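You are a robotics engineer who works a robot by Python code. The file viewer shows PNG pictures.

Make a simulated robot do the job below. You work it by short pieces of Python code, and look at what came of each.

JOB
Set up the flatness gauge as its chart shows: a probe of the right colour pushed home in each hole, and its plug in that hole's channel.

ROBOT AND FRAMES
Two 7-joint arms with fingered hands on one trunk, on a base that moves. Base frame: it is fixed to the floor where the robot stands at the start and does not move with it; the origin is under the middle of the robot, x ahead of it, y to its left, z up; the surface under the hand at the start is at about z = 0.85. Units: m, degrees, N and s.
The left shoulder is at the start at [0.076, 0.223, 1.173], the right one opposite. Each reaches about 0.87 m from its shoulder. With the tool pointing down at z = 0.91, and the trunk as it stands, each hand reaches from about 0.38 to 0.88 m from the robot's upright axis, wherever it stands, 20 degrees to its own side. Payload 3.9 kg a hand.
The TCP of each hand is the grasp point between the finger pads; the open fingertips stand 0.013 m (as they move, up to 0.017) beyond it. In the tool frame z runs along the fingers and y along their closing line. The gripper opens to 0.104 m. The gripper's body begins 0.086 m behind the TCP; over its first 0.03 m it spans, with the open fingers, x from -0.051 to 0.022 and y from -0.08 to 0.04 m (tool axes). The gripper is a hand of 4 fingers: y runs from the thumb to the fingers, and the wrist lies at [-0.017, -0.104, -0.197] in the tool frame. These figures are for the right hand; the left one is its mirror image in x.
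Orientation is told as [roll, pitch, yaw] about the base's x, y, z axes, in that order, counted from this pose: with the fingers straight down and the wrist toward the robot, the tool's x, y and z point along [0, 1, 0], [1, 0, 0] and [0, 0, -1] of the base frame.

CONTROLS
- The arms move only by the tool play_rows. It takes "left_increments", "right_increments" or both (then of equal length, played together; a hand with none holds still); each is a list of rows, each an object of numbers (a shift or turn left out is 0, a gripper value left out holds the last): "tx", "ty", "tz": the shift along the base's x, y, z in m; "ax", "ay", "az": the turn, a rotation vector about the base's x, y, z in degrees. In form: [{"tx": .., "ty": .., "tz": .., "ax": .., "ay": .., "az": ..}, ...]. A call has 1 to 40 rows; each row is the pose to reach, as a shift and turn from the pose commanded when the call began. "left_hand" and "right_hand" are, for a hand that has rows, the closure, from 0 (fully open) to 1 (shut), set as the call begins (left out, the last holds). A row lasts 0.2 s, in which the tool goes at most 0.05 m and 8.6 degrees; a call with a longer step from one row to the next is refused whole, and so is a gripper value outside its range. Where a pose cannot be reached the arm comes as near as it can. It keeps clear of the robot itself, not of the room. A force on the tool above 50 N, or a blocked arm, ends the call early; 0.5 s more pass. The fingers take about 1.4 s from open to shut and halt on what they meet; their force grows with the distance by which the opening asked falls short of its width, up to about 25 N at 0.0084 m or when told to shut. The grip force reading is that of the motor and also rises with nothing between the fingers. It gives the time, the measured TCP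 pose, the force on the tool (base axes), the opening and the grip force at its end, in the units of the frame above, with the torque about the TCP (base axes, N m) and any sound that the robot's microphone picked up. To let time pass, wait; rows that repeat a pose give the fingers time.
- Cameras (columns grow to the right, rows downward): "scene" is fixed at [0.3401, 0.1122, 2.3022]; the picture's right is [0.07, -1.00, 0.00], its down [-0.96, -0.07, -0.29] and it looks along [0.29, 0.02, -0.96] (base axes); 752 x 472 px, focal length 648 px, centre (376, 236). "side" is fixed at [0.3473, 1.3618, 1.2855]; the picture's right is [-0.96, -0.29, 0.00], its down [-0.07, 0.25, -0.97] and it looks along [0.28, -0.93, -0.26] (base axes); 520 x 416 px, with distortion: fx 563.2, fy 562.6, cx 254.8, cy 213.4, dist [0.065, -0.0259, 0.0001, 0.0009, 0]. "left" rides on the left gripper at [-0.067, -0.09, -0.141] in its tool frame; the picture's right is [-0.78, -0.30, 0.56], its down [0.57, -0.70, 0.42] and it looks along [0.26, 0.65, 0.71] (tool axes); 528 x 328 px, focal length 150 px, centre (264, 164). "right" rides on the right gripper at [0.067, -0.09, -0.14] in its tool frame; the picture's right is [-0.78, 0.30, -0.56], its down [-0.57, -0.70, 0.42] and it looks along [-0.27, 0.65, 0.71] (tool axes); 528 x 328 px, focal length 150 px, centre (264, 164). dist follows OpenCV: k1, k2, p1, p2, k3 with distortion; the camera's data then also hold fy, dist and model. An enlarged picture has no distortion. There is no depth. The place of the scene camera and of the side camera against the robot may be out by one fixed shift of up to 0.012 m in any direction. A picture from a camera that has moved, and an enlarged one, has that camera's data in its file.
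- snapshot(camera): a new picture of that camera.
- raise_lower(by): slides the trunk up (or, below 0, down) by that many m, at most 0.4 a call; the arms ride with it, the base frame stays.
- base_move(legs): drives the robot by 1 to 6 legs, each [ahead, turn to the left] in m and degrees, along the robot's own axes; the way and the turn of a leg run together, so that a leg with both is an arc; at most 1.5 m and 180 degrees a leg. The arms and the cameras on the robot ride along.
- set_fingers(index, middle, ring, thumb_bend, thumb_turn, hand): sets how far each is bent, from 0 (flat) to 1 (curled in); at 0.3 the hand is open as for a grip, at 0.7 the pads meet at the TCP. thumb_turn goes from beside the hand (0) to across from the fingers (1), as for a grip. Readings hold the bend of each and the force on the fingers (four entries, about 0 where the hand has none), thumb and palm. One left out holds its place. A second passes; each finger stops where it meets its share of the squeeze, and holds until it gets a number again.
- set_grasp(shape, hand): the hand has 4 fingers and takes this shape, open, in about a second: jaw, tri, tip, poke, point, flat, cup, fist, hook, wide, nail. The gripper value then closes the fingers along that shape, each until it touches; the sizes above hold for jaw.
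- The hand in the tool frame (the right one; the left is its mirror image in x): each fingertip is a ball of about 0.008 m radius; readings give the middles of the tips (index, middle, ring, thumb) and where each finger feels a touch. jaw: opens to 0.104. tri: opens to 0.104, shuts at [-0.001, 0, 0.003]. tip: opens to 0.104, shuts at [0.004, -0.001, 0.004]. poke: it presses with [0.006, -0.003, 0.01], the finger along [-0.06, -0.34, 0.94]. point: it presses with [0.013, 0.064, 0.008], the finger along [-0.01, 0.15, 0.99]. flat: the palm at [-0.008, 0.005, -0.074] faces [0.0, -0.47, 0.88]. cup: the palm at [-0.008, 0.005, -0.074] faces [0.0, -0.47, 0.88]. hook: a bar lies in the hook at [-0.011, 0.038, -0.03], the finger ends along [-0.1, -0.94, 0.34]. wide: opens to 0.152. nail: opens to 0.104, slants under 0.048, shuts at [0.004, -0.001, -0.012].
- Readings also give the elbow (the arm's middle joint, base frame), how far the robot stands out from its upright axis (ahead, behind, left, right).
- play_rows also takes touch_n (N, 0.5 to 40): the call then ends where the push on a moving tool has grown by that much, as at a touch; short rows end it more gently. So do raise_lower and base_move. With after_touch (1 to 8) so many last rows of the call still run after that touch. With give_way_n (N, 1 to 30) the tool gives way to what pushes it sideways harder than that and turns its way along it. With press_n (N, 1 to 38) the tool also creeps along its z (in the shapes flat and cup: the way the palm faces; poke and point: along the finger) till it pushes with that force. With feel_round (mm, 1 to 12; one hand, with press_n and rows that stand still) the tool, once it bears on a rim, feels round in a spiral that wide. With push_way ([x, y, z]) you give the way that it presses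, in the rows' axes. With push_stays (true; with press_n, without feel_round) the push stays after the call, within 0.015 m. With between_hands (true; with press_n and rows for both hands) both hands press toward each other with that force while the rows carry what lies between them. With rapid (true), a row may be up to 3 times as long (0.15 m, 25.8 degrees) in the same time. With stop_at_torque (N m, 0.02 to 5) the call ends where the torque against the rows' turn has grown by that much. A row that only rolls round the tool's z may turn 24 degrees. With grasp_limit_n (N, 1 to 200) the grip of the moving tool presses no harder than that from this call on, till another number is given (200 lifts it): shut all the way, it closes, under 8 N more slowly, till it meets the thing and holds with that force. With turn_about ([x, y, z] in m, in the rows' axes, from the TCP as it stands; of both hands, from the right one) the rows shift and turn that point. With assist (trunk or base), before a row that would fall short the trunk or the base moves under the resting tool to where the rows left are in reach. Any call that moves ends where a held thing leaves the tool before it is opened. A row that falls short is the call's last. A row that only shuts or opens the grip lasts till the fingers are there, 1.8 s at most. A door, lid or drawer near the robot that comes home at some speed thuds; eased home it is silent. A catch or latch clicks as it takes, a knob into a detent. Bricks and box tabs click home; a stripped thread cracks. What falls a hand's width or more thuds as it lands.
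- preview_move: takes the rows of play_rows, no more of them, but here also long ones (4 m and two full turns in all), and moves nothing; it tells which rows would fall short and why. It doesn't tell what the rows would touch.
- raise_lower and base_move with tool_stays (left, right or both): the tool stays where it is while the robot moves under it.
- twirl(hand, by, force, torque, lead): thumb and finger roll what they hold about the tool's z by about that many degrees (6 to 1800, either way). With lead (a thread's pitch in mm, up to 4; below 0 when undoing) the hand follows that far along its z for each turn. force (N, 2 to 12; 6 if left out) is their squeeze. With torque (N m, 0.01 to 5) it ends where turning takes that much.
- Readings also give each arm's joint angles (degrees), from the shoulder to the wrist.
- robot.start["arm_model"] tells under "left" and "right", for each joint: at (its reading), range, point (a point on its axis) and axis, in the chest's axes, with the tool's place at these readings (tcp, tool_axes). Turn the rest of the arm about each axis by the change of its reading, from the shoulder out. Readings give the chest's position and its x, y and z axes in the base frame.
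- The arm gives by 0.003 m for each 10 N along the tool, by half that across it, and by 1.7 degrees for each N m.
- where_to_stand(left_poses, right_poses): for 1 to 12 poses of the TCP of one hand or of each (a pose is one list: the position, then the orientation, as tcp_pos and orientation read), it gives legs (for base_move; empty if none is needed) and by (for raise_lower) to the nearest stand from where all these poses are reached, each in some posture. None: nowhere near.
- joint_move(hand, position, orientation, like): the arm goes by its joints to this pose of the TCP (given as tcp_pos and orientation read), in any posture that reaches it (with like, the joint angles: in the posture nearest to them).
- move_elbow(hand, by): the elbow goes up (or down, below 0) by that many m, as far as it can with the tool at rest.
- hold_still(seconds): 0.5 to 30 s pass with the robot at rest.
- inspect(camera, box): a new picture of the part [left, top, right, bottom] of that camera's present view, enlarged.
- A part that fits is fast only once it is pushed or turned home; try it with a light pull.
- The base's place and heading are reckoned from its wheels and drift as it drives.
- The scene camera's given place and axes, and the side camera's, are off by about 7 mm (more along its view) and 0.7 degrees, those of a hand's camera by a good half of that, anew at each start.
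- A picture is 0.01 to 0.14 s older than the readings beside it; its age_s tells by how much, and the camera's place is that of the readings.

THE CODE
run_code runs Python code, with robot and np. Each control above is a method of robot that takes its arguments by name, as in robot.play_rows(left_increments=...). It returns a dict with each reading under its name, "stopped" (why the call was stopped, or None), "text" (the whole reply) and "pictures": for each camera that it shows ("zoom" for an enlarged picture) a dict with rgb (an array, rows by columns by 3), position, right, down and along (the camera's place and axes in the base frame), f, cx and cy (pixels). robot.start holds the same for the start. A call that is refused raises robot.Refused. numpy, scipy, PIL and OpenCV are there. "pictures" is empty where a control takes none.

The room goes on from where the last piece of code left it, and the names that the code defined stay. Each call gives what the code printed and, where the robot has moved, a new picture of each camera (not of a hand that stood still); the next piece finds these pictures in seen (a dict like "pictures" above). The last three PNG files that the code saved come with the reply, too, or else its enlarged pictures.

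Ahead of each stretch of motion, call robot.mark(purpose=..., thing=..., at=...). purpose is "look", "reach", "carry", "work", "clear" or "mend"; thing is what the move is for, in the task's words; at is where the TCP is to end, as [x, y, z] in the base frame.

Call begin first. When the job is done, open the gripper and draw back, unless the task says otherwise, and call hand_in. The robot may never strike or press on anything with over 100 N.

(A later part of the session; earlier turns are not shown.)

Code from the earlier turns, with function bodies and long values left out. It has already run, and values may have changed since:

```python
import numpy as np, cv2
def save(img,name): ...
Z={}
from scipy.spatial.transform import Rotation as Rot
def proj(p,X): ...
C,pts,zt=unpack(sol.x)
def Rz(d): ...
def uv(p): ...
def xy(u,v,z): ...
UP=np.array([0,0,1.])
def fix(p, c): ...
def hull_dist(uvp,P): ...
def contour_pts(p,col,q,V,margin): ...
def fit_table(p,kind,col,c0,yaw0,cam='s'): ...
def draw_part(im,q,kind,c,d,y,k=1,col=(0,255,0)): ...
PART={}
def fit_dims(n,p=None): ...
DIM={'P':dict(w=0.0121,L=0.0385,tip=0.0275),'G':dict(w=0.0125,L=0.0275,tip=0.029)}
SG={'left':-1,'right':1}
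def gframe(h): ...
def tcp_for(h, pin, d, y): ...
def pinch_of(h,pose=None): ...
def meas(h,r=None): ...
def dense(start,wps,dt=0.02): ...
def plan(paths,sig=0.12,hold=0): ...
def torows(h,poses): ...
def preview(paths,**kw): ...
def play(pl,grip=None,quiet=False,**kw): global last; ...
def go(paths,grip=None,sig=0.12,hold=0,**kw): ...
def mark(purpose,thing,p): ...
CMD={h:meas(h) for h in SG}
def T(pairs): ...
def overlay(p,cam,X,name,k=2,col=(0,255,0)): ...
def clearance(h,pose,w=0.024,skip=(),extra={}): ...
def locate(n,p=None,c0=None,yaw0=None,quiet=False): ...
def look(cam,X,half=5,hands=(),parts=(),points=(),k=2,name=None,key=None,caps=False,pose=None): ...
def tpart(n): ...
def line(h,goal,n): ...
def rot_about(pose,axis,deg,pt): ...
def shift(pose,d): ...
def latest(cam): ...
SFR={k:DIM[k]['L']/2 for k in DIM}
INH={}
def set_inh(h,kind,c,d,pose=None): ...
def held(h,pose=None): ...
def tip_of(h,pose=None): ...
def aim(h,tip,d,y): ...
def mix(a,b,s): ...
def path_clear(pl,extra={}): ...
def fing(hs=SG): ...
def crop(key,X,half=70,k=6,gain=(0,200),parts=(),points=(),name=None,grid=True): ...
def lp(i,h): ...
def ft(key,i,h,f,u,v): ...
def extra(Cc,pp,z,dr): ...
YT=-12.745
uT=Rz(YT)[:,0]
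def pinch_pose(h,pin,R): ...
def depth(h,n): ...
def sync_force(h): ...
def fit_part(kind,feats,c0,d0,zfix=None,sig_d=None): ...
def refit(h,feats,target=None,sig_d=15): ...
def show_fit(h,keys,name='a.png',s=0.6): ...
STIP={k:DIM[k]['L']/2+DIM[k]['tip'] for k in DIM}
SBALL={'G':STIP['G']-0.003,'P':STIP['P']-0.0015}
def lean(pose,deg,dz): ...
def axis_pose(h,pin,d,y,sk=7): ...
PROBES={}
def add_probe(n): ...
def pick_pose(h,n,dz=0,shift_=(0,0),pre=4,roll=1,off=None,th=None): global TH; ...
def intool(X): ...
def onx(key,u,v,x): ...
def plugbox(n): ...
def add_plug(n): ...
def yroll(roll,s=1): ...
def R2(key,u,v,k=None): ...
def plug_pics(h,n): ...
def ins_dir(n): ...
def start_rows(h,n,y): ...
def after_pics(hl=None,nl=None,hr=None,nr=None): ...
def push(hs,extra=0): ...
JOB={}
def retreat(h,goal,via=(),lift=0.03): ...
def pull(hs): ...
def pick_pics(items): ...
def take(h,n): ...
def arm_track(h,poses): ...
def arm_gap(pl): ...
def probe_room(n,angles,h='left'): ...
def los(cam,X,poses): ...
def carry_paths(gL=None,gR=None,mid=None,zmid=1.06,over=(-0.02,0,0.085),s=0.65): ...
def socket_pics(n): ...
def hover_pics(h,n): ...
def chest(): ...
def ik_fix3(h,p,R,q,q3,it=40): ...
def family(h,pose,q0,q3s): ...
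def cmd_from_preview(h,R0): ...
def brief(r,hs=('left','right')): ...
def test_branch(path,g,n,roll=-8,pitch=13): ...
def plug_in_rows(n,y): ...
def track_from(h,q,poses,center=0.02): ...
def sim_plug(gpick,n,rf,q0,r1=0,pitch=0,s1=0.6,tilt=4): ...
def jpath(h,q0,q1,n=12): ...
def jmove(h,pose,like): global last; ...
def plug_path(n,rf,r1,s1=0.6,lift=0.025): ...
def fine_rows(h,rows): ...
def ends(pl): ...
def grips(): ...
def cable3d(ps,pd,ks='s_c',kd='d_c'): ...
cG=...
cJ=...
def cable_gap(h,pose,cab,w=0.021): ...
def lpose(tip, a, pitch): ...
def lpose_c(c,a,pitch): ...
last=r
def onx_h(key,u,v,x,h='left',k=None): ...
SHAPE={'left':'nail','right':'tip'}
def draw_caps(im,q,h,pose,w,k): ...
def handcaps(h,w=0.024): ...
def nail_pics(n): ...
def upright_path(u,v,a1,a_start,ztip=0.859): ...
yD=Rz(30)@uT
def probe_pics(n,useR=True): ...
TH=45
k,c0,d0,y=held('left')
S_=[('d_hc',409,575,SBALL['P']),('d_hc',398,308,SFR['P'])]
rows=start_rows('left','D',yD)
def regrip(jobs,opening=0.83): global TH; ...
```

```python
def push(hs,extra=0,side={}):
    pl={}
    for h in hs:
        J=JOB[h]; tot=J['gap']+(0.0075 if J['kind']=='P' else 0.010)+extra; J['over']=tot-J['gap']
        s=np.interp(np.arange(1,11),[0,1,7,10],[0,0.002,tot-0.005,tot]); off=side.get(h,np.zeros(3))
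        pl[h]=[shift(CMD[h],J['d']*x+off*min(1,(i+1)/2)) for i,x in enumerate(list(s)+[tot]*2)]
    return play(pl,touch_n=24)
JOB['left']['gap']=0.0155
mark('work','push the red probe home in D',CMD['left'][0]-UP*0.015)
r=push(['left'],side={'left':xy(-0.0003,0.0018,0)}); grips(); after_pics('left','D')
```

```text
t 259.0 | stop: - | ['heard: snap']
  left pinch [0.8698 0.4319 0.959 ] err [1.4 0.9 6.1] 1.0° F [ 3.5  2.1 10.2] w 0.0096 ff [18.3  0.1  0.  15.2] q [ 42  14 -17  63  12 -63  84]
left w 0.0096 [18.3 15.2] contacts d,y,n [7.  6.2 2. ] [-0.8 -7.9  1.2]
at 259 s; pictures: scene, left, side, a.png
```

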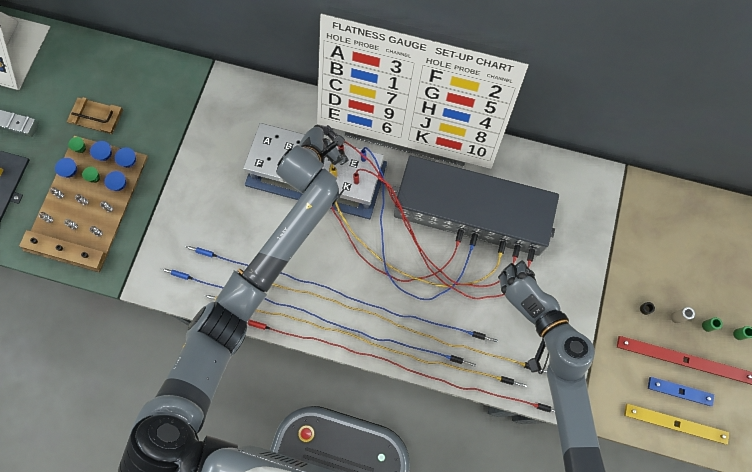

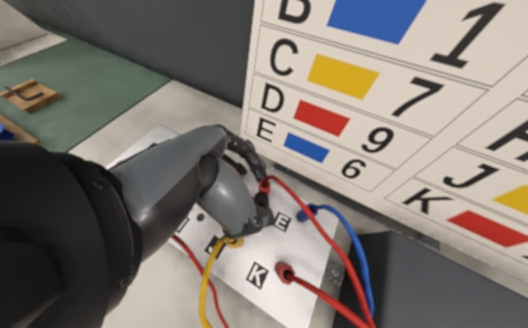

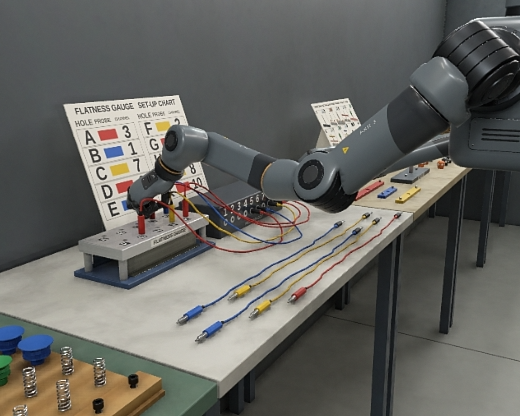

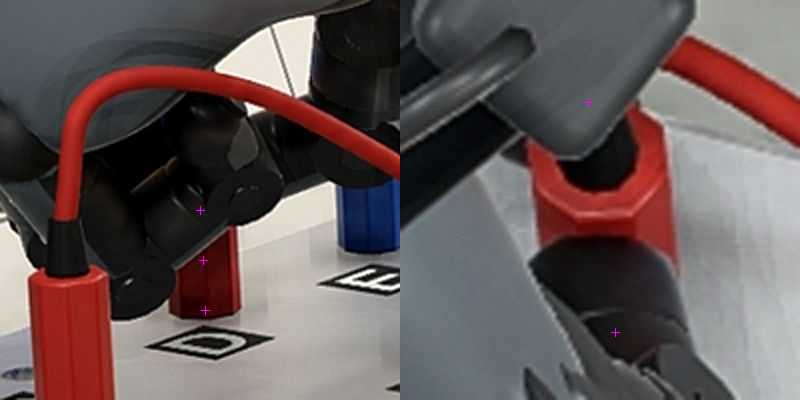

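```python
r=pull(['left']); grips(); add_probe('D'); after_pics('left','D')
def pbox(n):
    p=uv(pts[n]); return {'pr'+n:([p[0]-0.0055,p[1]-0.0055,0.93],[p[0]+0.0055,p[1]+0.0055,0.978])}
def room2(n,placed,angles):
    global TH
    ex={k:v for k,v in PROBES.items() if k.startswith('pr')}
    for m in placed: ex.update(pbox(m))
    for a_ in angles:
        y=Rz(a_)@uT; res={}
        for th,up_,w in ((38,0.044,0.01),(53,0.044,0.018),(53,0.027,0.018)):
            TH=th; ps=axis_pose('left',pts[n]+UP*up_,-UP,y); TH=45
            for k,v in clearance('left',ps,w,extra=ex).items():
                if v[0]<res.get(k,(99,))[0] and k!='plate': res[k]=v
        print(' ',n,placed,a_,res)
room2('C','',(10,20,30,45,60)); room2('C','H',(0,10,20,30)); room2('C','B',(45,55,65,75,90))
room2('B','C',(0,10,20,30,45)); room2('B','',(10,20,30)); room2('A','BC',(10,25,40,55)); room2('A','BCF',(0,10,20,30))
room2('H','CB',(60,70,80,90,100)); room2('H','',(50,60,70,80,90)); room2('F','ABCH',(10,25,40,55))
```

```text
t 260.0 | stop: - | []
  left pinch [0.8703 0.4326 0.9622] err [ 1.6  1.6 -4.3] 0.2° F [-0.   2.4 -0.7] w 0.0073 ff [12.8  0.1  0.  10.9] q [ 42  14 -17  64  13 -65  84]
left w 0.0073 [12.8 10.9] contacts d,y,n [7.9 6.3 3.1] [-0.4 -7.2  0.3]
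  C  10 {'chart': (11, 'idx'), 'prG': (17, 'mr')}
  C  20 {'prG': (9, 'mr'), 'chart': (18, 'idx')}
  C  30 {'prG': (5, 'mr')}
  C  45 {'prG': (-4, 'palm'), 'prD': (18, 'tip_ip')}
  C  60 {'prG': (-11, 'mr'), 'prD': (10, 'tip_ip'), 'prJ': (18, 'thumb')}
  C H 0 {'chart': (6, 'idx'), 'prH': (7, 'tip_ip')}
  C H 10 {'chart': (11, 'idx'), 'prG': (17, 'mr'), 'prH': (6, 'thumb')}
  C H 20 {'prG': (9, 'mr'), 'prH': (6, 'thumb'), 'chart': (18, 'idx')}
  C H 30 {'prG': (5, 'mr'), 'prH': (7, 'thumb')}
  C B 45 {'prG': (-4, 'palm'), 'prB': (-5, 'mr'), 'prD': (18, 'tip_ip')}
  C B 55 {'prG': (-10, 'mr'), 'prD': (13, 'tip_ip'), 'prB': (-8, 'idx'), 'prJ': (19, 'thumb')}
  C B 65 {'prG': (-9, 'mr'), 'prD': (8, 'tip_ip'), 'prB': (-13, 'idx'), 'prJ': (18, 'thumb')}
  C B 75 {'prG': (1, 'mr'), 'prD': (4, 'tip_ip'), 'prB': (-8, 'idx'), 'prJ': (19, 'thumb')}
  C B 90 {'prG': (10, 'mr'), 'prD': (1, 'tip_ip'), 'prB': (2, 'idx')}
  B C 0 {'prG': (7, 'tip_ip')}
  B C 10 {'prG': (6, 'thumb')}
  B C 20 {'prG': (6, 'thumb')}
  B C 30 {'prG': (7, 'thumb')}
  B C 45 {'prG': (8, 'mr'), 'prC': (18, 'tip_ip')}
  B  10 {'prG': (6, 'thumb')}
  B  20 {'prG': (6, 'thumb')}
  B  30 {'prG': (7, 'thumb')}
  A BC 10 {}
  A BC 25 {}
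  A BC 40 {}
  A BC 55 {'prB': (13, 'tip_ip'), 'prG': (19, 'thumb')}
  A BCF 0 {'prF': (7, 'tip_ip')}
  A BCF 10 {'prF': (6, 'thumb')}
  A BCF 20 {'prF': (6, 'thumb')}
  A BCF 30 {'prF': (7, 'thumb')}
  H CB 60 {'prG': (-12, 'idx'), 'prJ': (10, 'tip_ip')}
  H CB 70 {'prG': (-11, 'idx'), 'prJ': (6, 'tip_ip')}
  H CB 80 {'prG': (-5, 'idx'), 'prJ': (3, 'tip_ip')}
  H CB 90 {'prG': (2, 'idx'), 'prJ': (1, 'tip_ip')}
  H CB 100 {'prG': (7, 'idip'), 'prJ': (1, 'thumb')}
  H  50 {'prG': (-5, 'idx'), 'prJ': (15, 'tip_ip')}
  H  60 {'prG': (-12, 'idx'), 'prJ': (10, 'tip_ip')}
  H  70 {'prG': (-11, 'idx'), 'prJ': (6, 'tip_ip')}
  H  80 {'prG': (-5, 'idx'), 'prJ': (3, 'tip_ip')}
  H  90 {'prG': (2, 'idx'), 'prJ': (1, 'tip_ip')}
  F ABCH 10 {'prA': (13, 'idx')}
  F ABCH 25 {'prA': (20, 'idip')}
  F ABCH 40 {}
  F ABCH 55 {'prG': (13, 'tip_ip')}
at 260 s; pictures: scene, left, side, a.png
```

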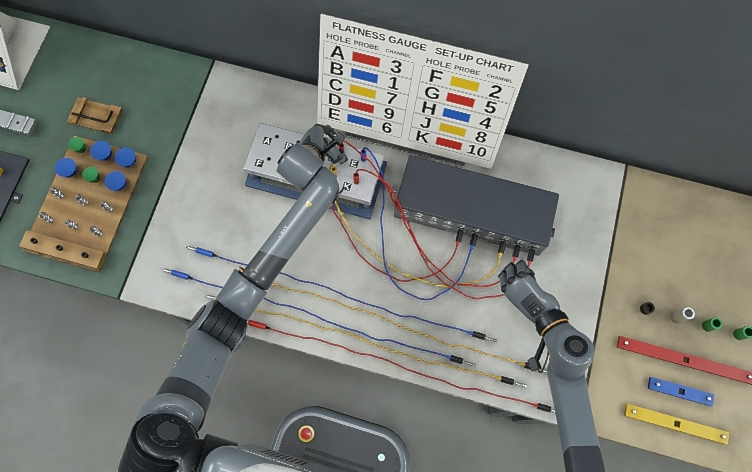

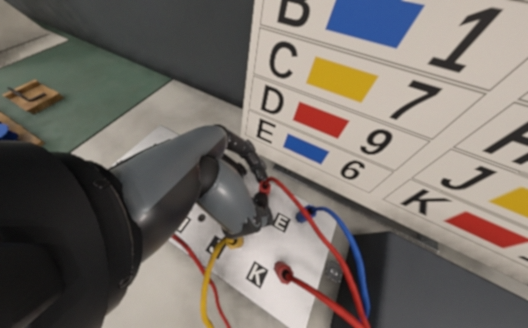

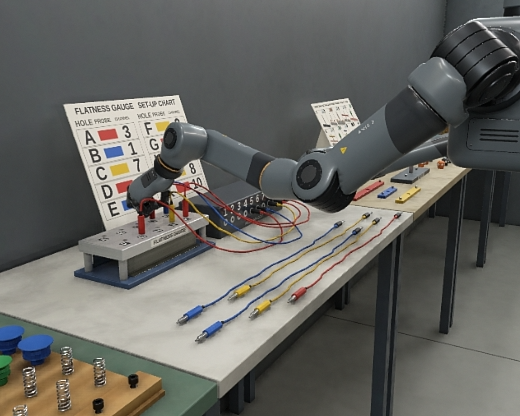

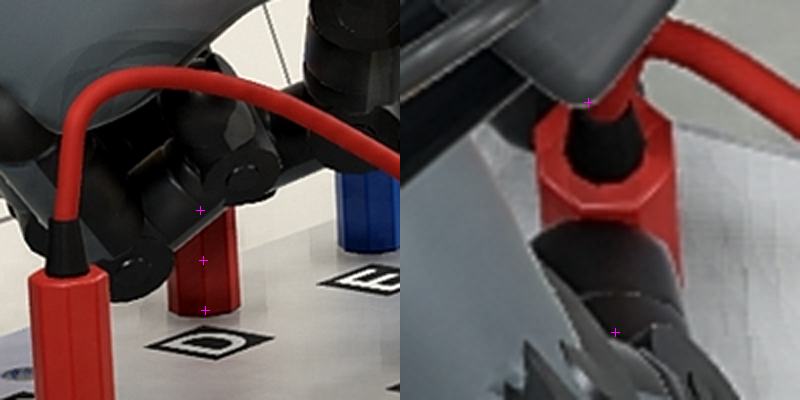

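```python
cl=cmd_from_preview('left',CMD['left'][1]); print('left cmd offset',np.round(uv(cl[0]-CMD['left'][0])*1000,1)); CMD['left']=cl
cr=cmd_from_preview('right',CMD['right'][1]); print('right cmd offset',np.round(uv(cr[0]-CMD['right'][0])*1000,1))
ims=[locate(n) for n in ('P5','G5')]; save(np.hstack(ims),'c.png')
z=robot.inspect(camera='scene',box=[330,125,530,325])['pictures']['zoom']; z['cam']='s'; Z['s_c']=z; save(z['rgb'],'a.png')
z=robot.inspect(camera='side',box=[170,160,330,270])['pictures']['zoom']; z['cam']='d'; Z['d_c']=z; save(cv2.resize(z['rgb'],None,fx=2,fy=2,interpolation=cv2.INTER_CUBIC),'b.png')
probe_room('H',(85,90,95,100))
```

```text
left [[0.2, 0.2, -0.6], [-0.4, -0.8, 0.8], [-0.2, 0.6, 0.1], [0.4, 0.0, -0.4]]
left cmd offset [-0.2  1.  -1. ]
right [[-0.2, -0.2, -0.1], [0.0, -0.0, 0.0], [-0.3, -0.1, 0.2], [0.6, 0.3, -0.1]]
right cmd offset [ 0.4 -0.5 -0.8]
P5 uv [0.5775 0.6756 0.8561] rel yaw 88.7 res 0.27
G5 uv [0.5624 0.0246 0.8563] rel yaw -91.3 res 0.31
85 {'plate': (3, 'mr'), 'prG': (0, 'idx'), 'prJ': (2, 'tip_ip')} wrist [0.687 0.397 1.107] elbow [0.357 0.479 1.044] err 0.0000 margin 26 [ 33.   3. -14.  69. -26. -84. 141.]
90 {'plate': (3, 'mr'), 'prG': (3, 'idx'), 'prJ': (1, 'tip_ip')} wrist [0.695 0.386 1.107] elbow [0.364 0.469 1.05 ] err 0.0000 margin 24 [ 35.   1. -13.  66. -29. -86. 145.]
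95 {'plate': (4, 'mr'), 'prG': (6, 'idx'), 'prJ': (1, 'thumb')} wrist [0.703 0.376 1.107] elbow [0.372 0.459 1.058] err 0.0000 margin 22 [ 38.  -1. -12.  62. -31. -88. 150.]
100 {'plate': (4, 'mr'), 'prG': (8, 'idip'), 'prJ': (0, 'thumb')} wrist [0.713 0.367 1.107] elbow [0.38  0.449 1.067] err 0.0000 margin 18 [ 40.  -2. -10.  57. -32. -90. 154.]
at 260 s; pictures: scene, side, c.png, a.png, b.png
```

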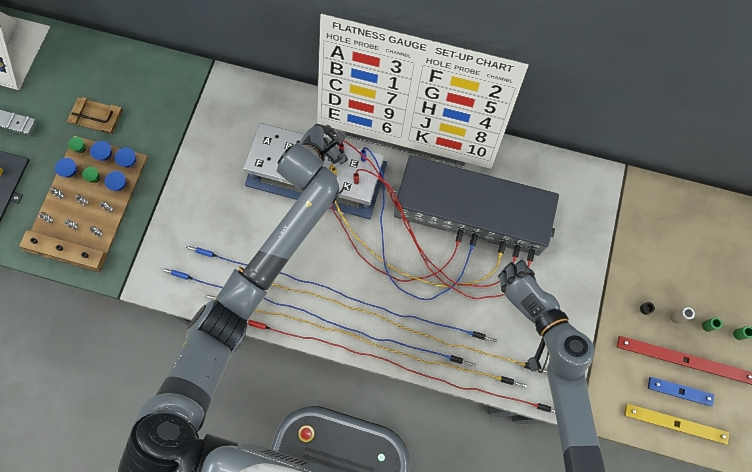

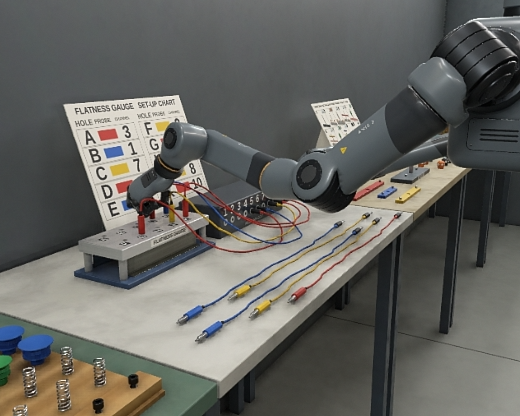

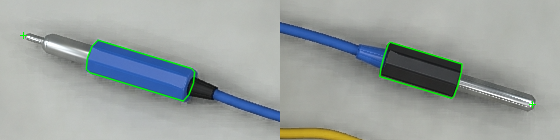

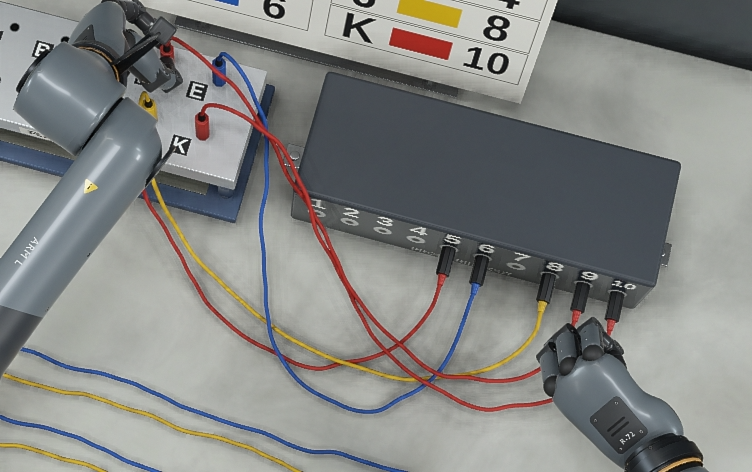

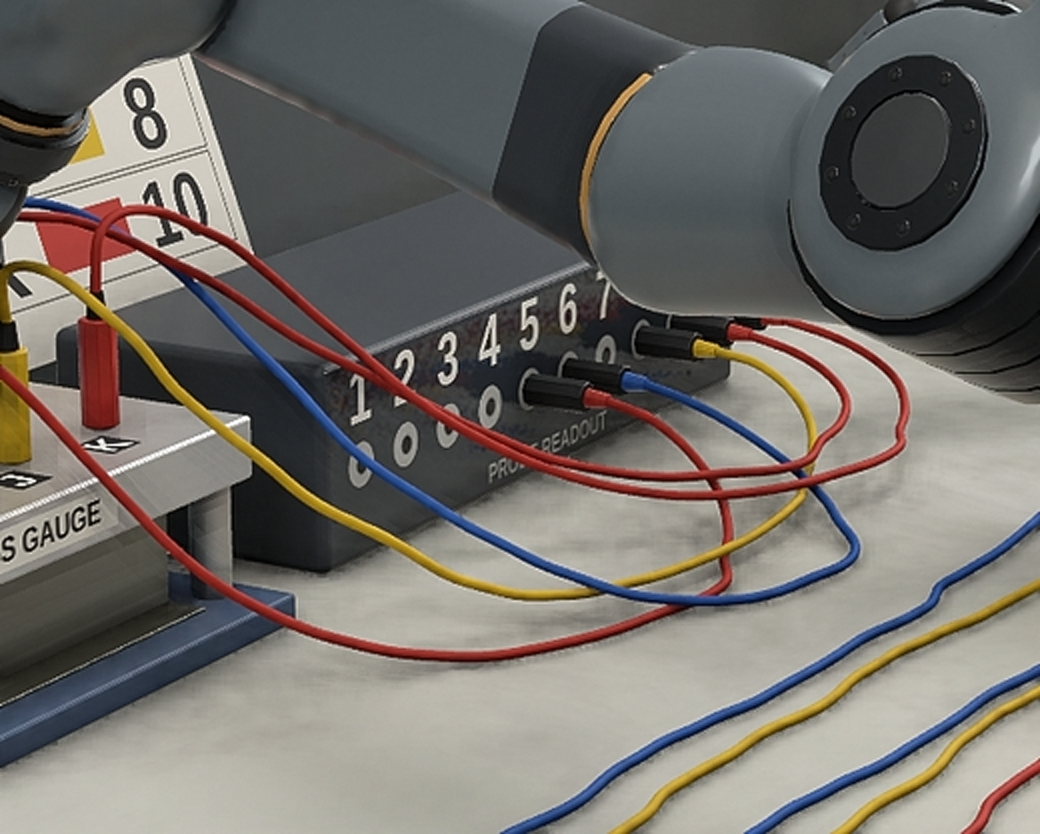

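```python
half_=lambda P:[(u/2,v/2) for u,v in P]
cK=cable3d([(285,152),(300,185),(322,240),(345,285),(385,335),(420,365)],half_([(200,230),(260,270),(320,322),(385,378),(450,420),(520,450),(600,471),(700,476),(780,468)]))
cE=cable3d([(266,140),(263,220),(266,300),(280,360)],half_([(190,275),(260,350),(330,430),(400,485),(480,535),(560,573),(650,597),(720,600)]))
def nail_pick(n,pre=0): return pick_pose('left',n,pre=pre,dz=-0.0007,roll=-1)
gL=nail_pick('P5'); gR=pick_pose('right','G5',pre=2)
m=mix(CMD['left'],gL,0.35); m=(xy(0.76,0.53,1.075),m[1]); m2=mix(CMD['left'],gL,0.8); m2=(xy(0.62,0.635,0.97),m2[1])
pL=retreat('left',gL,via=[shift(CMD['left'],xy(-0.025,0.025,0.07))+(0.12,),m+(0.2,42),m2+(0.2,42)])
mr_=mix(CMD['right'],gR,0.55); mr_=shift(mr_,UP*0.025)
pR=[mr_+(0.15,30),shift(gR,UP*0.03)+(0.15,30),shift(gR,UP*0.012)+(0.08,),gR+(0.03,)]
paths={'left':pL,'right':pR}; pl=plan(paths); path_clear(pl,PROBES); tr=arm_gap(pl)
T_=track_from('right',last['right_joint angles'],fine_rows('right',pl['right']),0.0); print(np.round(T_[::6]).astype(int))
print(min(cable_gap('left',ps,cG,0.018) for ps in pl['left']),preview(paths).split('\n')[0])
```

```text
[0.799 0.293 0.975] 0.6; [0.78  0.273 0.949] 0.2; [0.746 0.241 0.91 ] 0.1; [0.715 0.209 0.889] 0.3; [0.682 0.16  0.875] 0.0; [0.664 0.12  0.871] 0.6; 
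[0.808 0.314 0.969] 0.5; [0.75  0.3   0.911] 0.7; [0.685 0.279 0.871] 0.7; [0.635 0.251 0.856] 0.5; 
left 24 rows; least clearance {'plate': (16, 'mr', 1), 'prJ': (9, 'tip_ip', 3), 'prD': (0, 'ttip', 0), 'table': (-1, 'tip_ip', 23)}
right 24 rows; least clearance {'table': (10, 'idip', 23)}
axis gap between arms min 0.350 at row 18 {'left': 'err 0.0000 margin 21', 'right': 'err 0.0000 margin 25'}
[[  6  62 -29  93 -31  21  43   0]
 [  1  64 -30 102 -33   3  48   0]
 [  1  66 -38 112 -32 -23  51   0]
 [  2  61 -44 118 -30 -47  48   0]
 [  4  51 -48 118 -32 -68  46   0]
 [  6  40 -50 113 -37 -85  46   0]
 [  7  30 -51 106 -40 -98  49   0]
 [  7  28 -52 101 -40 -99  52   0]]
(21, 'palm') every row is in reach
at 260 s; pictures: scene, side
```

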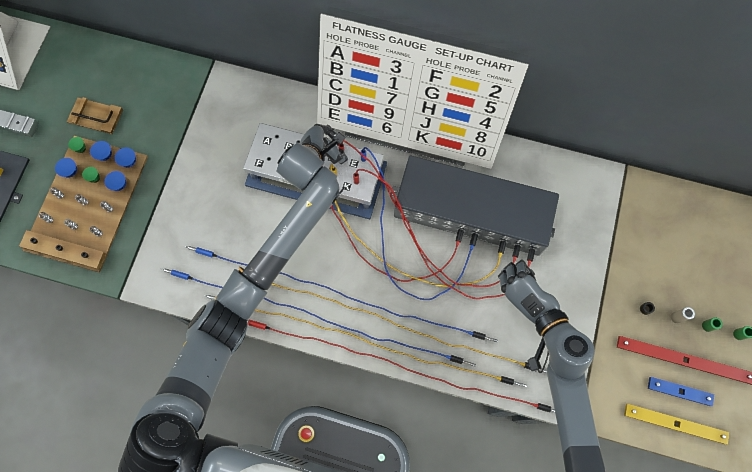

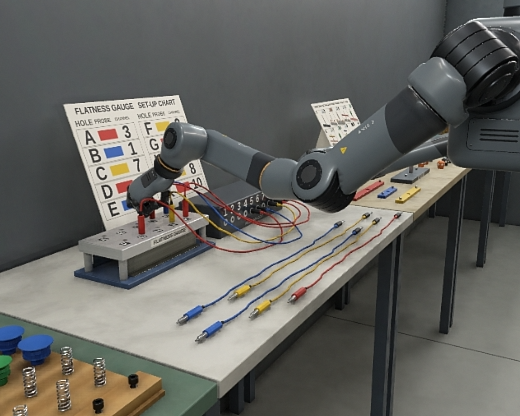

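```python
gR=pick_pose('right','G5',pre=2,dz=0.0003)
pR=[mr_+(0.15,30),shift(gR,UP*0.03)+(0.15,30),shift(gR,UP*0.012)+(0.08,),gR+(0.03,)]
paths={'left':pL,'right':pR}; pl=plan(paths)
mark('reach','blue probe for hole H and its plug',gL[0])
r=play(pl,{'left':0.81,'right':0.805}); pick_pics([('left','P5'),('right','G5')]); fing()
```

```text
t 265.0 | stop: - | []
  left pinch [0.5786 0.6674 0.8598] err [ 1.2 -0.2  1.5] 0.2° F [ 2.  -0.3  3.5] w 0.0204 ff [0.1 0.1 0.  2.7] q [ -1  54 -44 104 -30 -79  64]
  right pinch [0.5633 0.0275 0.8601] err [ 0.8 -0.1  0.8] 0.3° F [0.2 0.6 2.2] w 0.0212 ff [0.1 0.  0.  2.5] q [  7  27 -52 100 -41 -98  52]
left [[-0.0094, 0.0169, -0.0128], [0.0012, -0.0178, -0.0131]] touch [None, None, None, [-0.0031, -0.021, -0.0042]] [0.1, 0.1, 0.0, 0.0, 2.7, 0.1] [0.72, 0.93, 0.95, 0.5, 1.0]
right [[0.0088, 0.0171, 0.0043], [-0.001, -0.019, 0.0024]] touch [None, None, None, [0.0027, -0.0223, 0.0134]] [0.1, 0.0, 0.0, 0.0, 2.5, 0.0] [0.63, 0.93, 0.95, 0.62, 1.0]
at 265 s; pictures: scene, right, left, side, a.png
```

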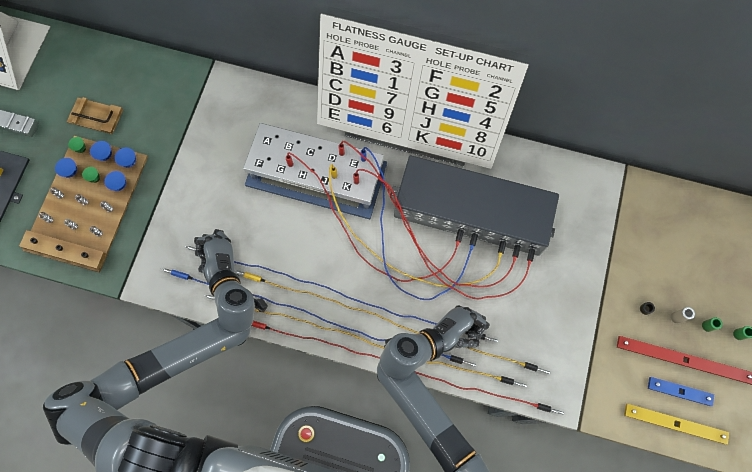

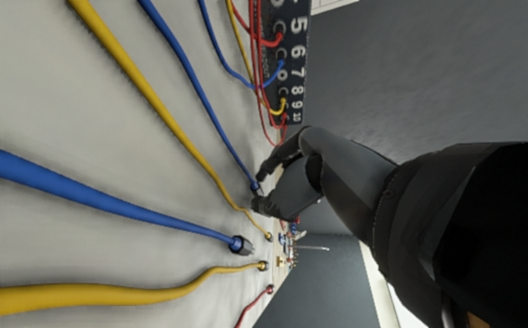

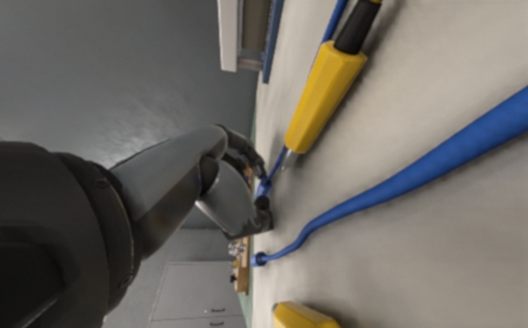

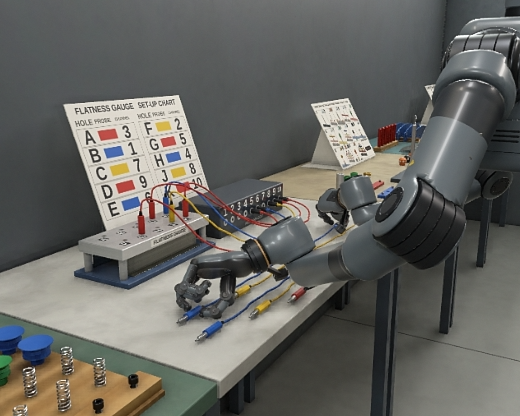

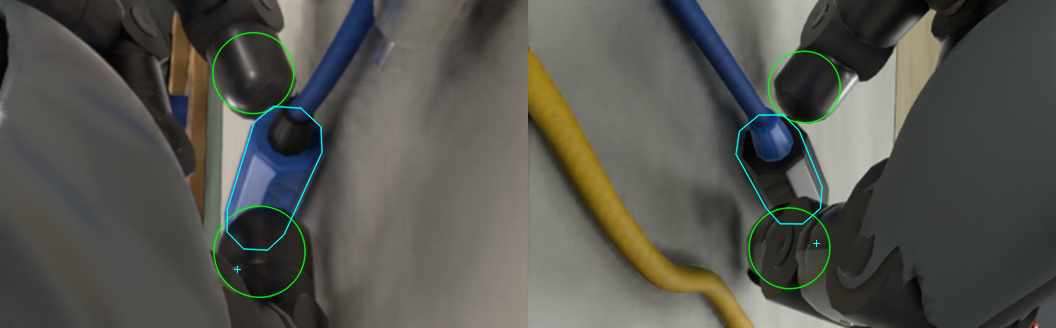

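```python
r=play({h:[CMD[h]]*4 for h in SG},{h:1.0 for h in SG},grasp_limit_n=9)
def take_nail(n):
    k_,c_,d_,y_=tpart(n); set_inh('left','P',c_+UP*0.0002-(Rz(PART[n][1]-90)[:,0])*0.001,Rz(0)@d_)
take_nail('P5'); take('right','G5'); pick_pics([('left','P5'),('right','G5')]); grips()
def probe_path(n,part,a1,low,a_low,cross,a_cross):
    a0=CMD['left']; p0=uv(pinch_of('left')[0]); a_s=PART[part][1]-YT-90; g=aim('left',pts[n]+UP*0.008,-UP,Rz(a1)@uT)
    wp=[shift(a0,UP*0.006)+(0.03,)]
    for s in (0.25,0.5,0.75,1.0):
        ps=lpose(xy(0,0,0.866+0.02*s),a_s+(a_low-a_s)*s,90*s); o=pinch_of('left',ps)[0]
        t=p0[:2]+(np.array(low)-p0[:2])*s; wp.append(shift(ps,xy(t[0],t[1],o[2])-o)+(0.13,34))
    H_=uv(pts[n]); m=(np.array(low)+np.array(cross))/2
    wp+=[lpose(xy(m[0]-0.01,m[1],0.985),(a_low+a_cross)/2,90)+(0.14,30),lpose(xy(cross[0],cross[1],1.019),a_cross,90)+(0.13,30),lpose(xy(H_[0]-0.003,H_[1],1.008),a1,90)+(0.11,30),
         shift(g,UP*0.04)+(0.1,),shift(g,UP*0.012)+(0.08,),g+(0.04,)]
    return g,wp
def plug_path2(n,rf,r1=12,zmid=0.915,side=0.0):
    a=CMD['right']; g=aim('right',pts[n]-uT*0.008,uT,yroll(rf))
    l=shift(a,UP*0.03); pre=shift(g,xy(-0.035,side,0.022))
    m=mix(l,pre,0.6); m=shift(m,UP*(zmid-held('right',m)[1][2])); k,c,d,y=held('right',m); m=rot_about(m,d,-r1,c)
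    return g,[shift(a,UP*0.005)+(0.03,),l+(0.1,),m+(0.13,30),pre+(0.13,30),shift(g,-uT*0.012+UP*0.003)+(0.08,),g+(0.04,)]
def report(pl,cabs=()):
    path_clear(pl,PROBES); tr=arm_gap(pl); ends(pl)
    T_=track_from('right',last['right_joint angles'],fine_rows('right',pl['right']),0.0); i=np.argmin(np.abs(T_[:,5])); print('right wrist',np.round(T_[i]).astype(int),np.round(T_[-1]).astype(int),'max q5 step %.0f'%np.abs(np.diff(T_[:,4])).max())
    for h in SG: print([np.round(uv(tip_of(h,ps)),3).tolist() for ps in pl[h][::3]])
    print('dist',[round(float(np.linalg.norm((held('left',a)[1]-held('left',a)[2]*0.03)-(held('right',b)[1]-held('right',b)[2]*0.028))),2) for a,b in zip(pl['left'][::3],pl['right'][::3])])
    for h in SG:
        for nm,cb in cabs: print(h,nm,min(cable_gap(h,ps,cb,0.01) for ps in pl[h]),end='; ')
    print()
yH=Rz(93)@uT; y4=yroll(-3)
gL,pL=probe_path('H','P5',93,(0.66,0.545),45,(0.77,0.485),88); gR,pR=plug_path2('4',-3,r1=5)
paths={'left':pL,'right':pR}; pl=plan(paths); report(pl,[('G',cG),('J',cJ),('K',cK),('E',cE)])
for cam in ('side','scene'):
    print(cam,[los(cam,X,{'left':gL,'right':gR}) for X in (pts['4']-uT*0.01,pts['H']+UP*0.01,pts['H']+UP*0.075)])
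```

```text
t 267.1 | stop: - | []
  left pinch [0.5785 0.6669 0.8593] err [ 1.1 -0.7  1. ] 0.2° F [-0.6 -0.7  2.9] w 0.0094 ff [10.3  0.1  0.   7.2] q [ -1  54 -44 104 -30 -79  65]
  right pinch [0.5644 0.0282 0.859 ] err [ 1.9  0.5 -0.3] 0.5° F [ 1.  -0.5  2.5] w 0.0088 ff [10.6  0.   0.   7.4] q [  7  28 -52 100 -41 -97  52]
left in hand: c [ 8. -1.  2.] d(deg y,n) [0. 0.]
right in hand: c [ 3.   0.2 -3. ] d(deg y,n) [3.5 0.1]
left w 0.0094 [10.3  7.2] contacts d,y,n [3.1 6.2 4.5] [-0.1 -8.6  1.5]
right w 0.0088 [10.6  7.4] contacts d,y,n [ 0.5  8.5 -2.7] [ 0.4 -6.6 -0.2]
left 34 rows; least clearance {'table': (0, 'tip_ip', 0), 'tip-table': (7, '', 0), 'prJ': (14, 'tip_ip', 33), 'tip-plate': (8, '', 33), 'prG': (16, 'idx', 33)}
right 34 rows; least clearance {'table': (11, 'idip', 0), 'tip-table': (7, '', 0), 'rl5': (4, 'ttip', 32), 'tip-box': (8, '', 32)}
axis gap between arms min 0.310 at row 33 {'left': 'err 0.0000 margin 16', 'right': 'err 0.0000 margin 21'}
max distance between cable ends 0.593
right wrist [ 28  51 -59  92 -14  -3  22   0] [ 28  51 -59  92 -14  -3  22   0] max q5 step 1
[[0.578, 0.724, 0.857], [0.582, 0.709, 0.866], [0.591, 0.679, 0.872], [0.603, 0.644, 0.876], [0.62, 0.606, 0.879], [0.643, 0.567, 0.883], [0.672, 0.536, 0.911], [0.705, 0.515, 0.98], [0.756, 0.491, 1.012], [0.806, 0.481, 1.001], [0.811, 0.481, 0.953], [0.811, 0.481, 0.938]]
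[[0.563, -0.018, 0.857], [0.563, -0.018, 0.879], [0.584, -0.004, 0.891], [0.61, 0.016, 0.898], [0.635, 0.037, 0.904], [0.659, 0.059, 0.91], [0.682, 0.083, 0.914], [0.702, 0.108, 0.913], [0.721, 0.134, 0.912], [0.739, 0.154, 0.908], [0.761, 0.155, 0.892], [0.77, 0.155, 0.89]]
dist [0.59, 0.58, 0.55, 0.51, 0.48, 0.45, 0.42, 0.41, 0.4, 0.39, 0.37, 0.37]
left G (-3, 'mr'); left J (18, 'thumb'); left K (131, 'wrist'); left E (123, 'thumb'); right G (158, 'idx'); right J (116, 'idx'); right K (16, 'idip'); right E (94, 'idx'); 
side [{'left': (84, 'fore'), 'right': (22, 'itip')}, {'left': (31, 'mr'), 'right': (758, 'upper')}, {'left': (-8, 'idx'), 'right': (741, 'upper')}]
scene [{'left': (154, 'fore'), 'right': (13, 'mr')}, {'left': (-7, 'thumb'), 'right': (295, 'mr')}, {'left': (16, 'mr'), 'right': (314, 'mr')}]
at 267 s; pictures: scene, right, left, side, a.png
```

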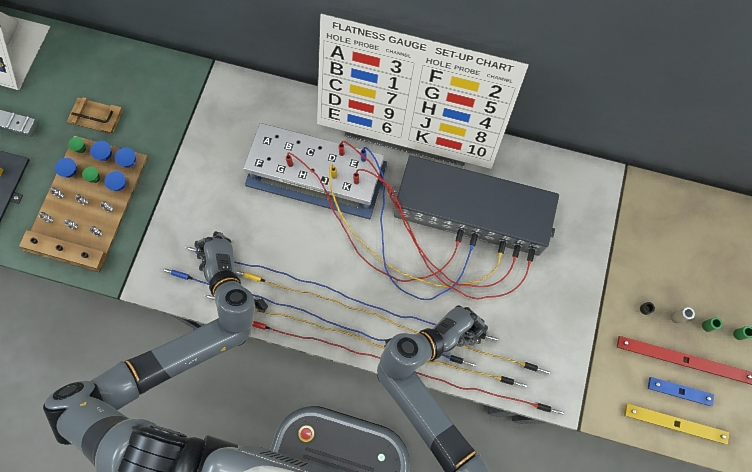

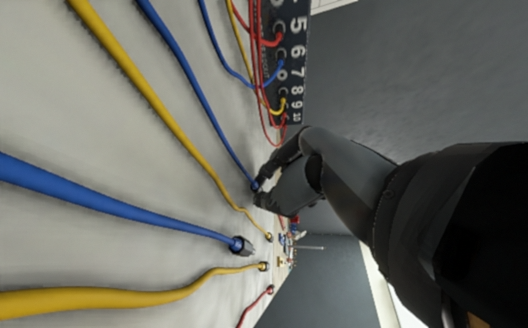

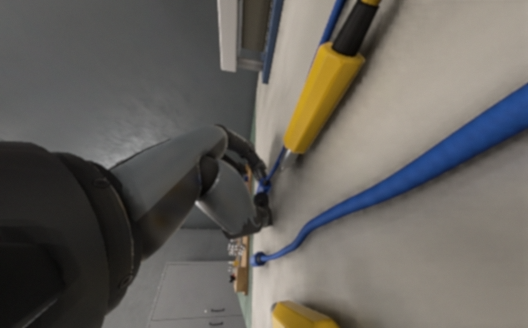

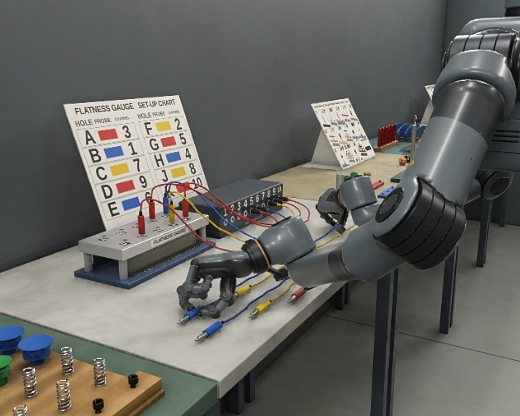

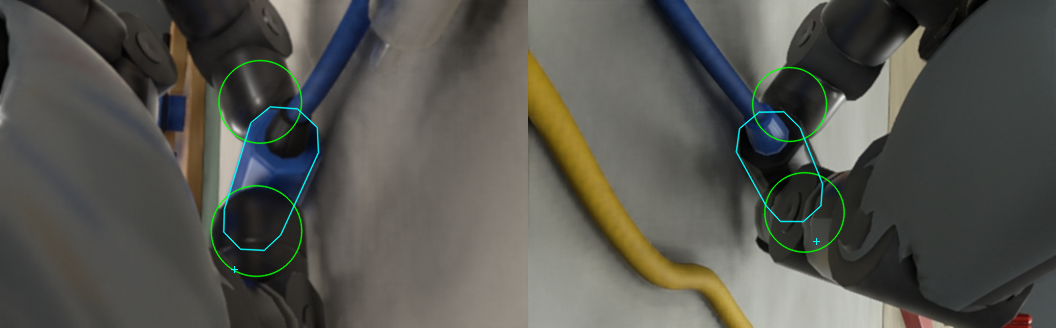

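```python
t=preview(paths).split('\n')[0]; print(t)
mark('carry','blue probe to hole H and its plug to channel 4',gL[0])
r=play(pl); grips()
if not r['stopped']: socket_pics('4')
```

```text
every row is in reach
t 274.3 | stop: - | []
  left pinch [0.8076 0.4813 0.9949] err [-1.4 -0.7  0.4] 0.3° F [-0.4 -1.   1.3] w 0.0089 ff [3.4 0.1 0.1 3.3] q [ 40   6 -22  65 -25 -95 149]
  right pinch [0.7247 0.154  0.8913] err [ 0.5 -0.6 -1.4] 0.2° F [-0.7 -0.5  0.8] w 0.0083 ff [3.4 0.  0.1 3.3] q [ 28  50 -59  91 -15  -2  23]
left w 0.0089 [3.4 3.3] contacts d,y,n [1.  5.3 2.1] [-0.  -8.3  1.2]
right w 0.0083 [3.4 3.3] contacts d,y,n [-0.5  6.3 -1.6] [ 0.2 -8.3 -0.4]
at 274 s; pictures: scene, right, left, side, a.png, b.png, c.png
```

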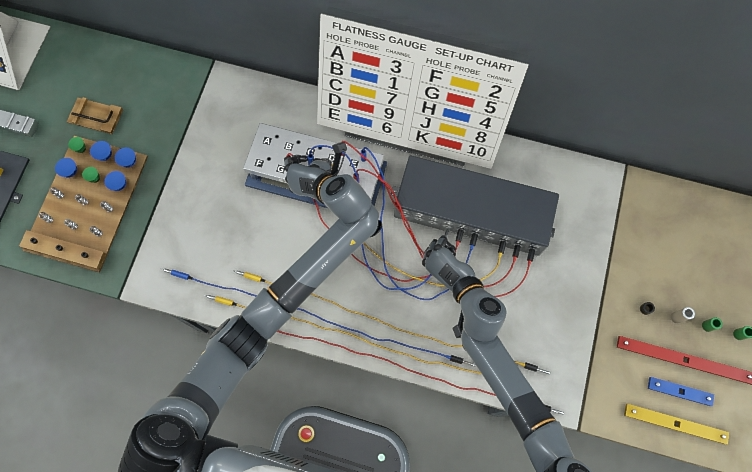

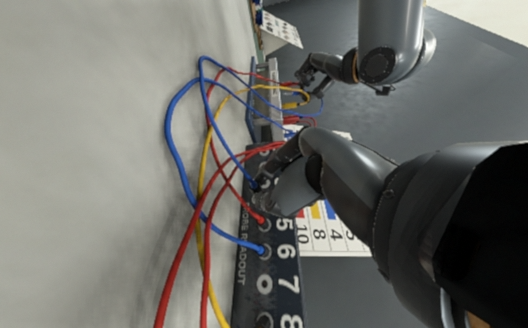

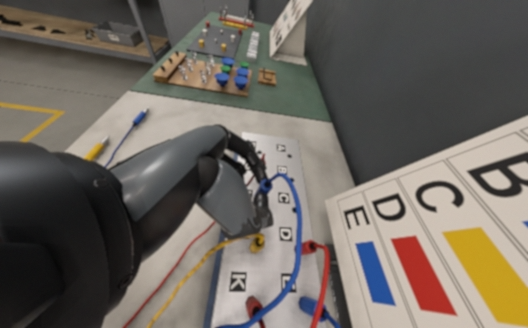

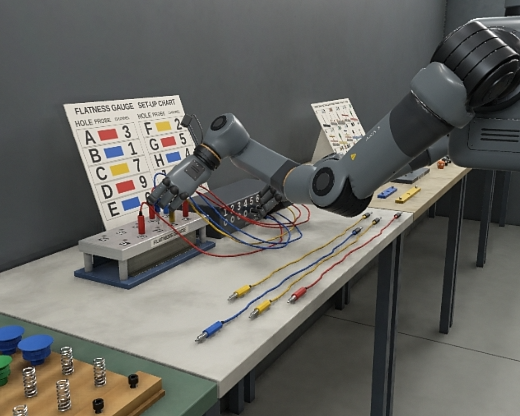

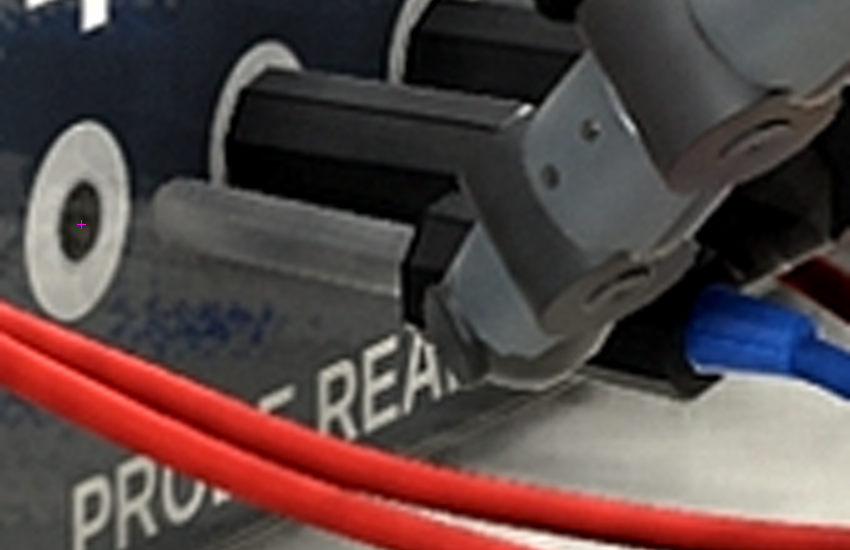

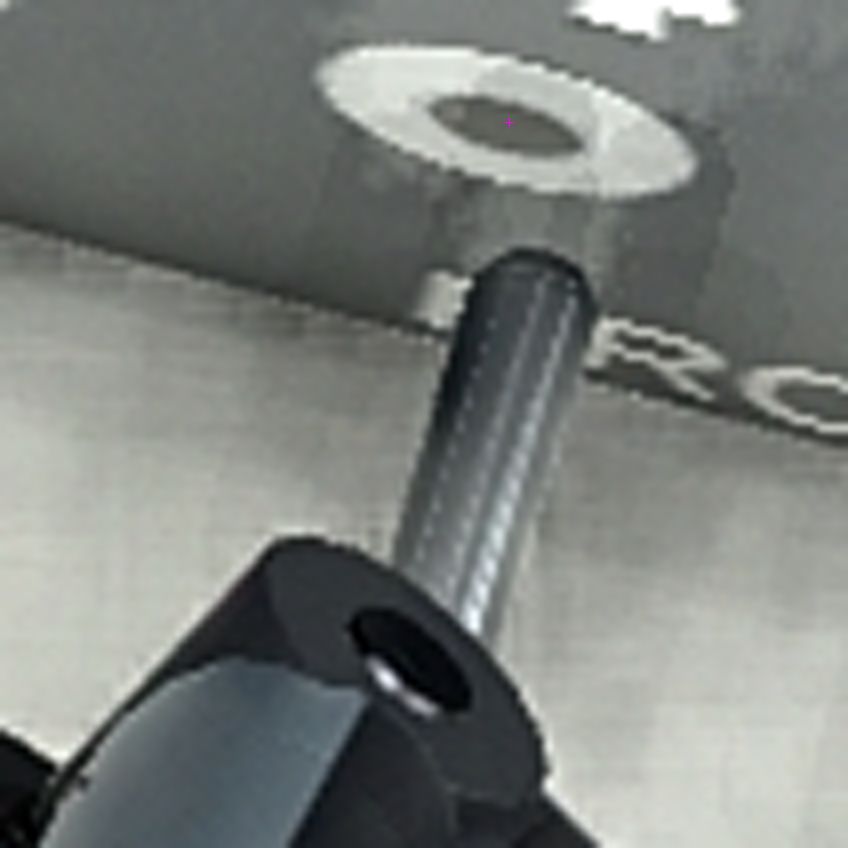

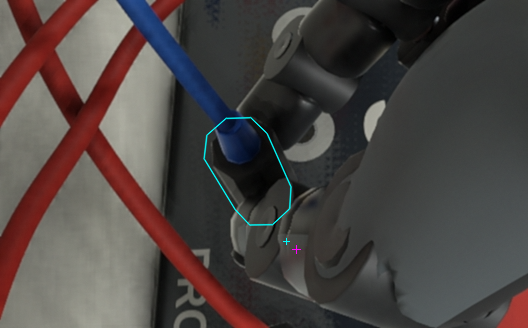

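```python
refit('right',[('s_kc',531,315,SBALL['G']),('s_kc',458,570,None),('d_kc',188,214,SBALL['G']),('d_kc',395,258,None),('d_kc',703,328,-SFR['G']),('r_k',240,148,-SFR['G'])],'4')
probe_pics('H')
```

```text
res mm [0.  0.2 0.2 0.1 0.2 1.2]
right in hand: c [ 4.7 -1.8 -3.6] d(deg y,n) [1.8 3.3]
dir uv [57.2 -1.8  3.1] tip-target mm [-6.5 -3.4  1.6]
left-camera rows start at 656
at 274 s; pictures: a.png, b.png, c.png
```

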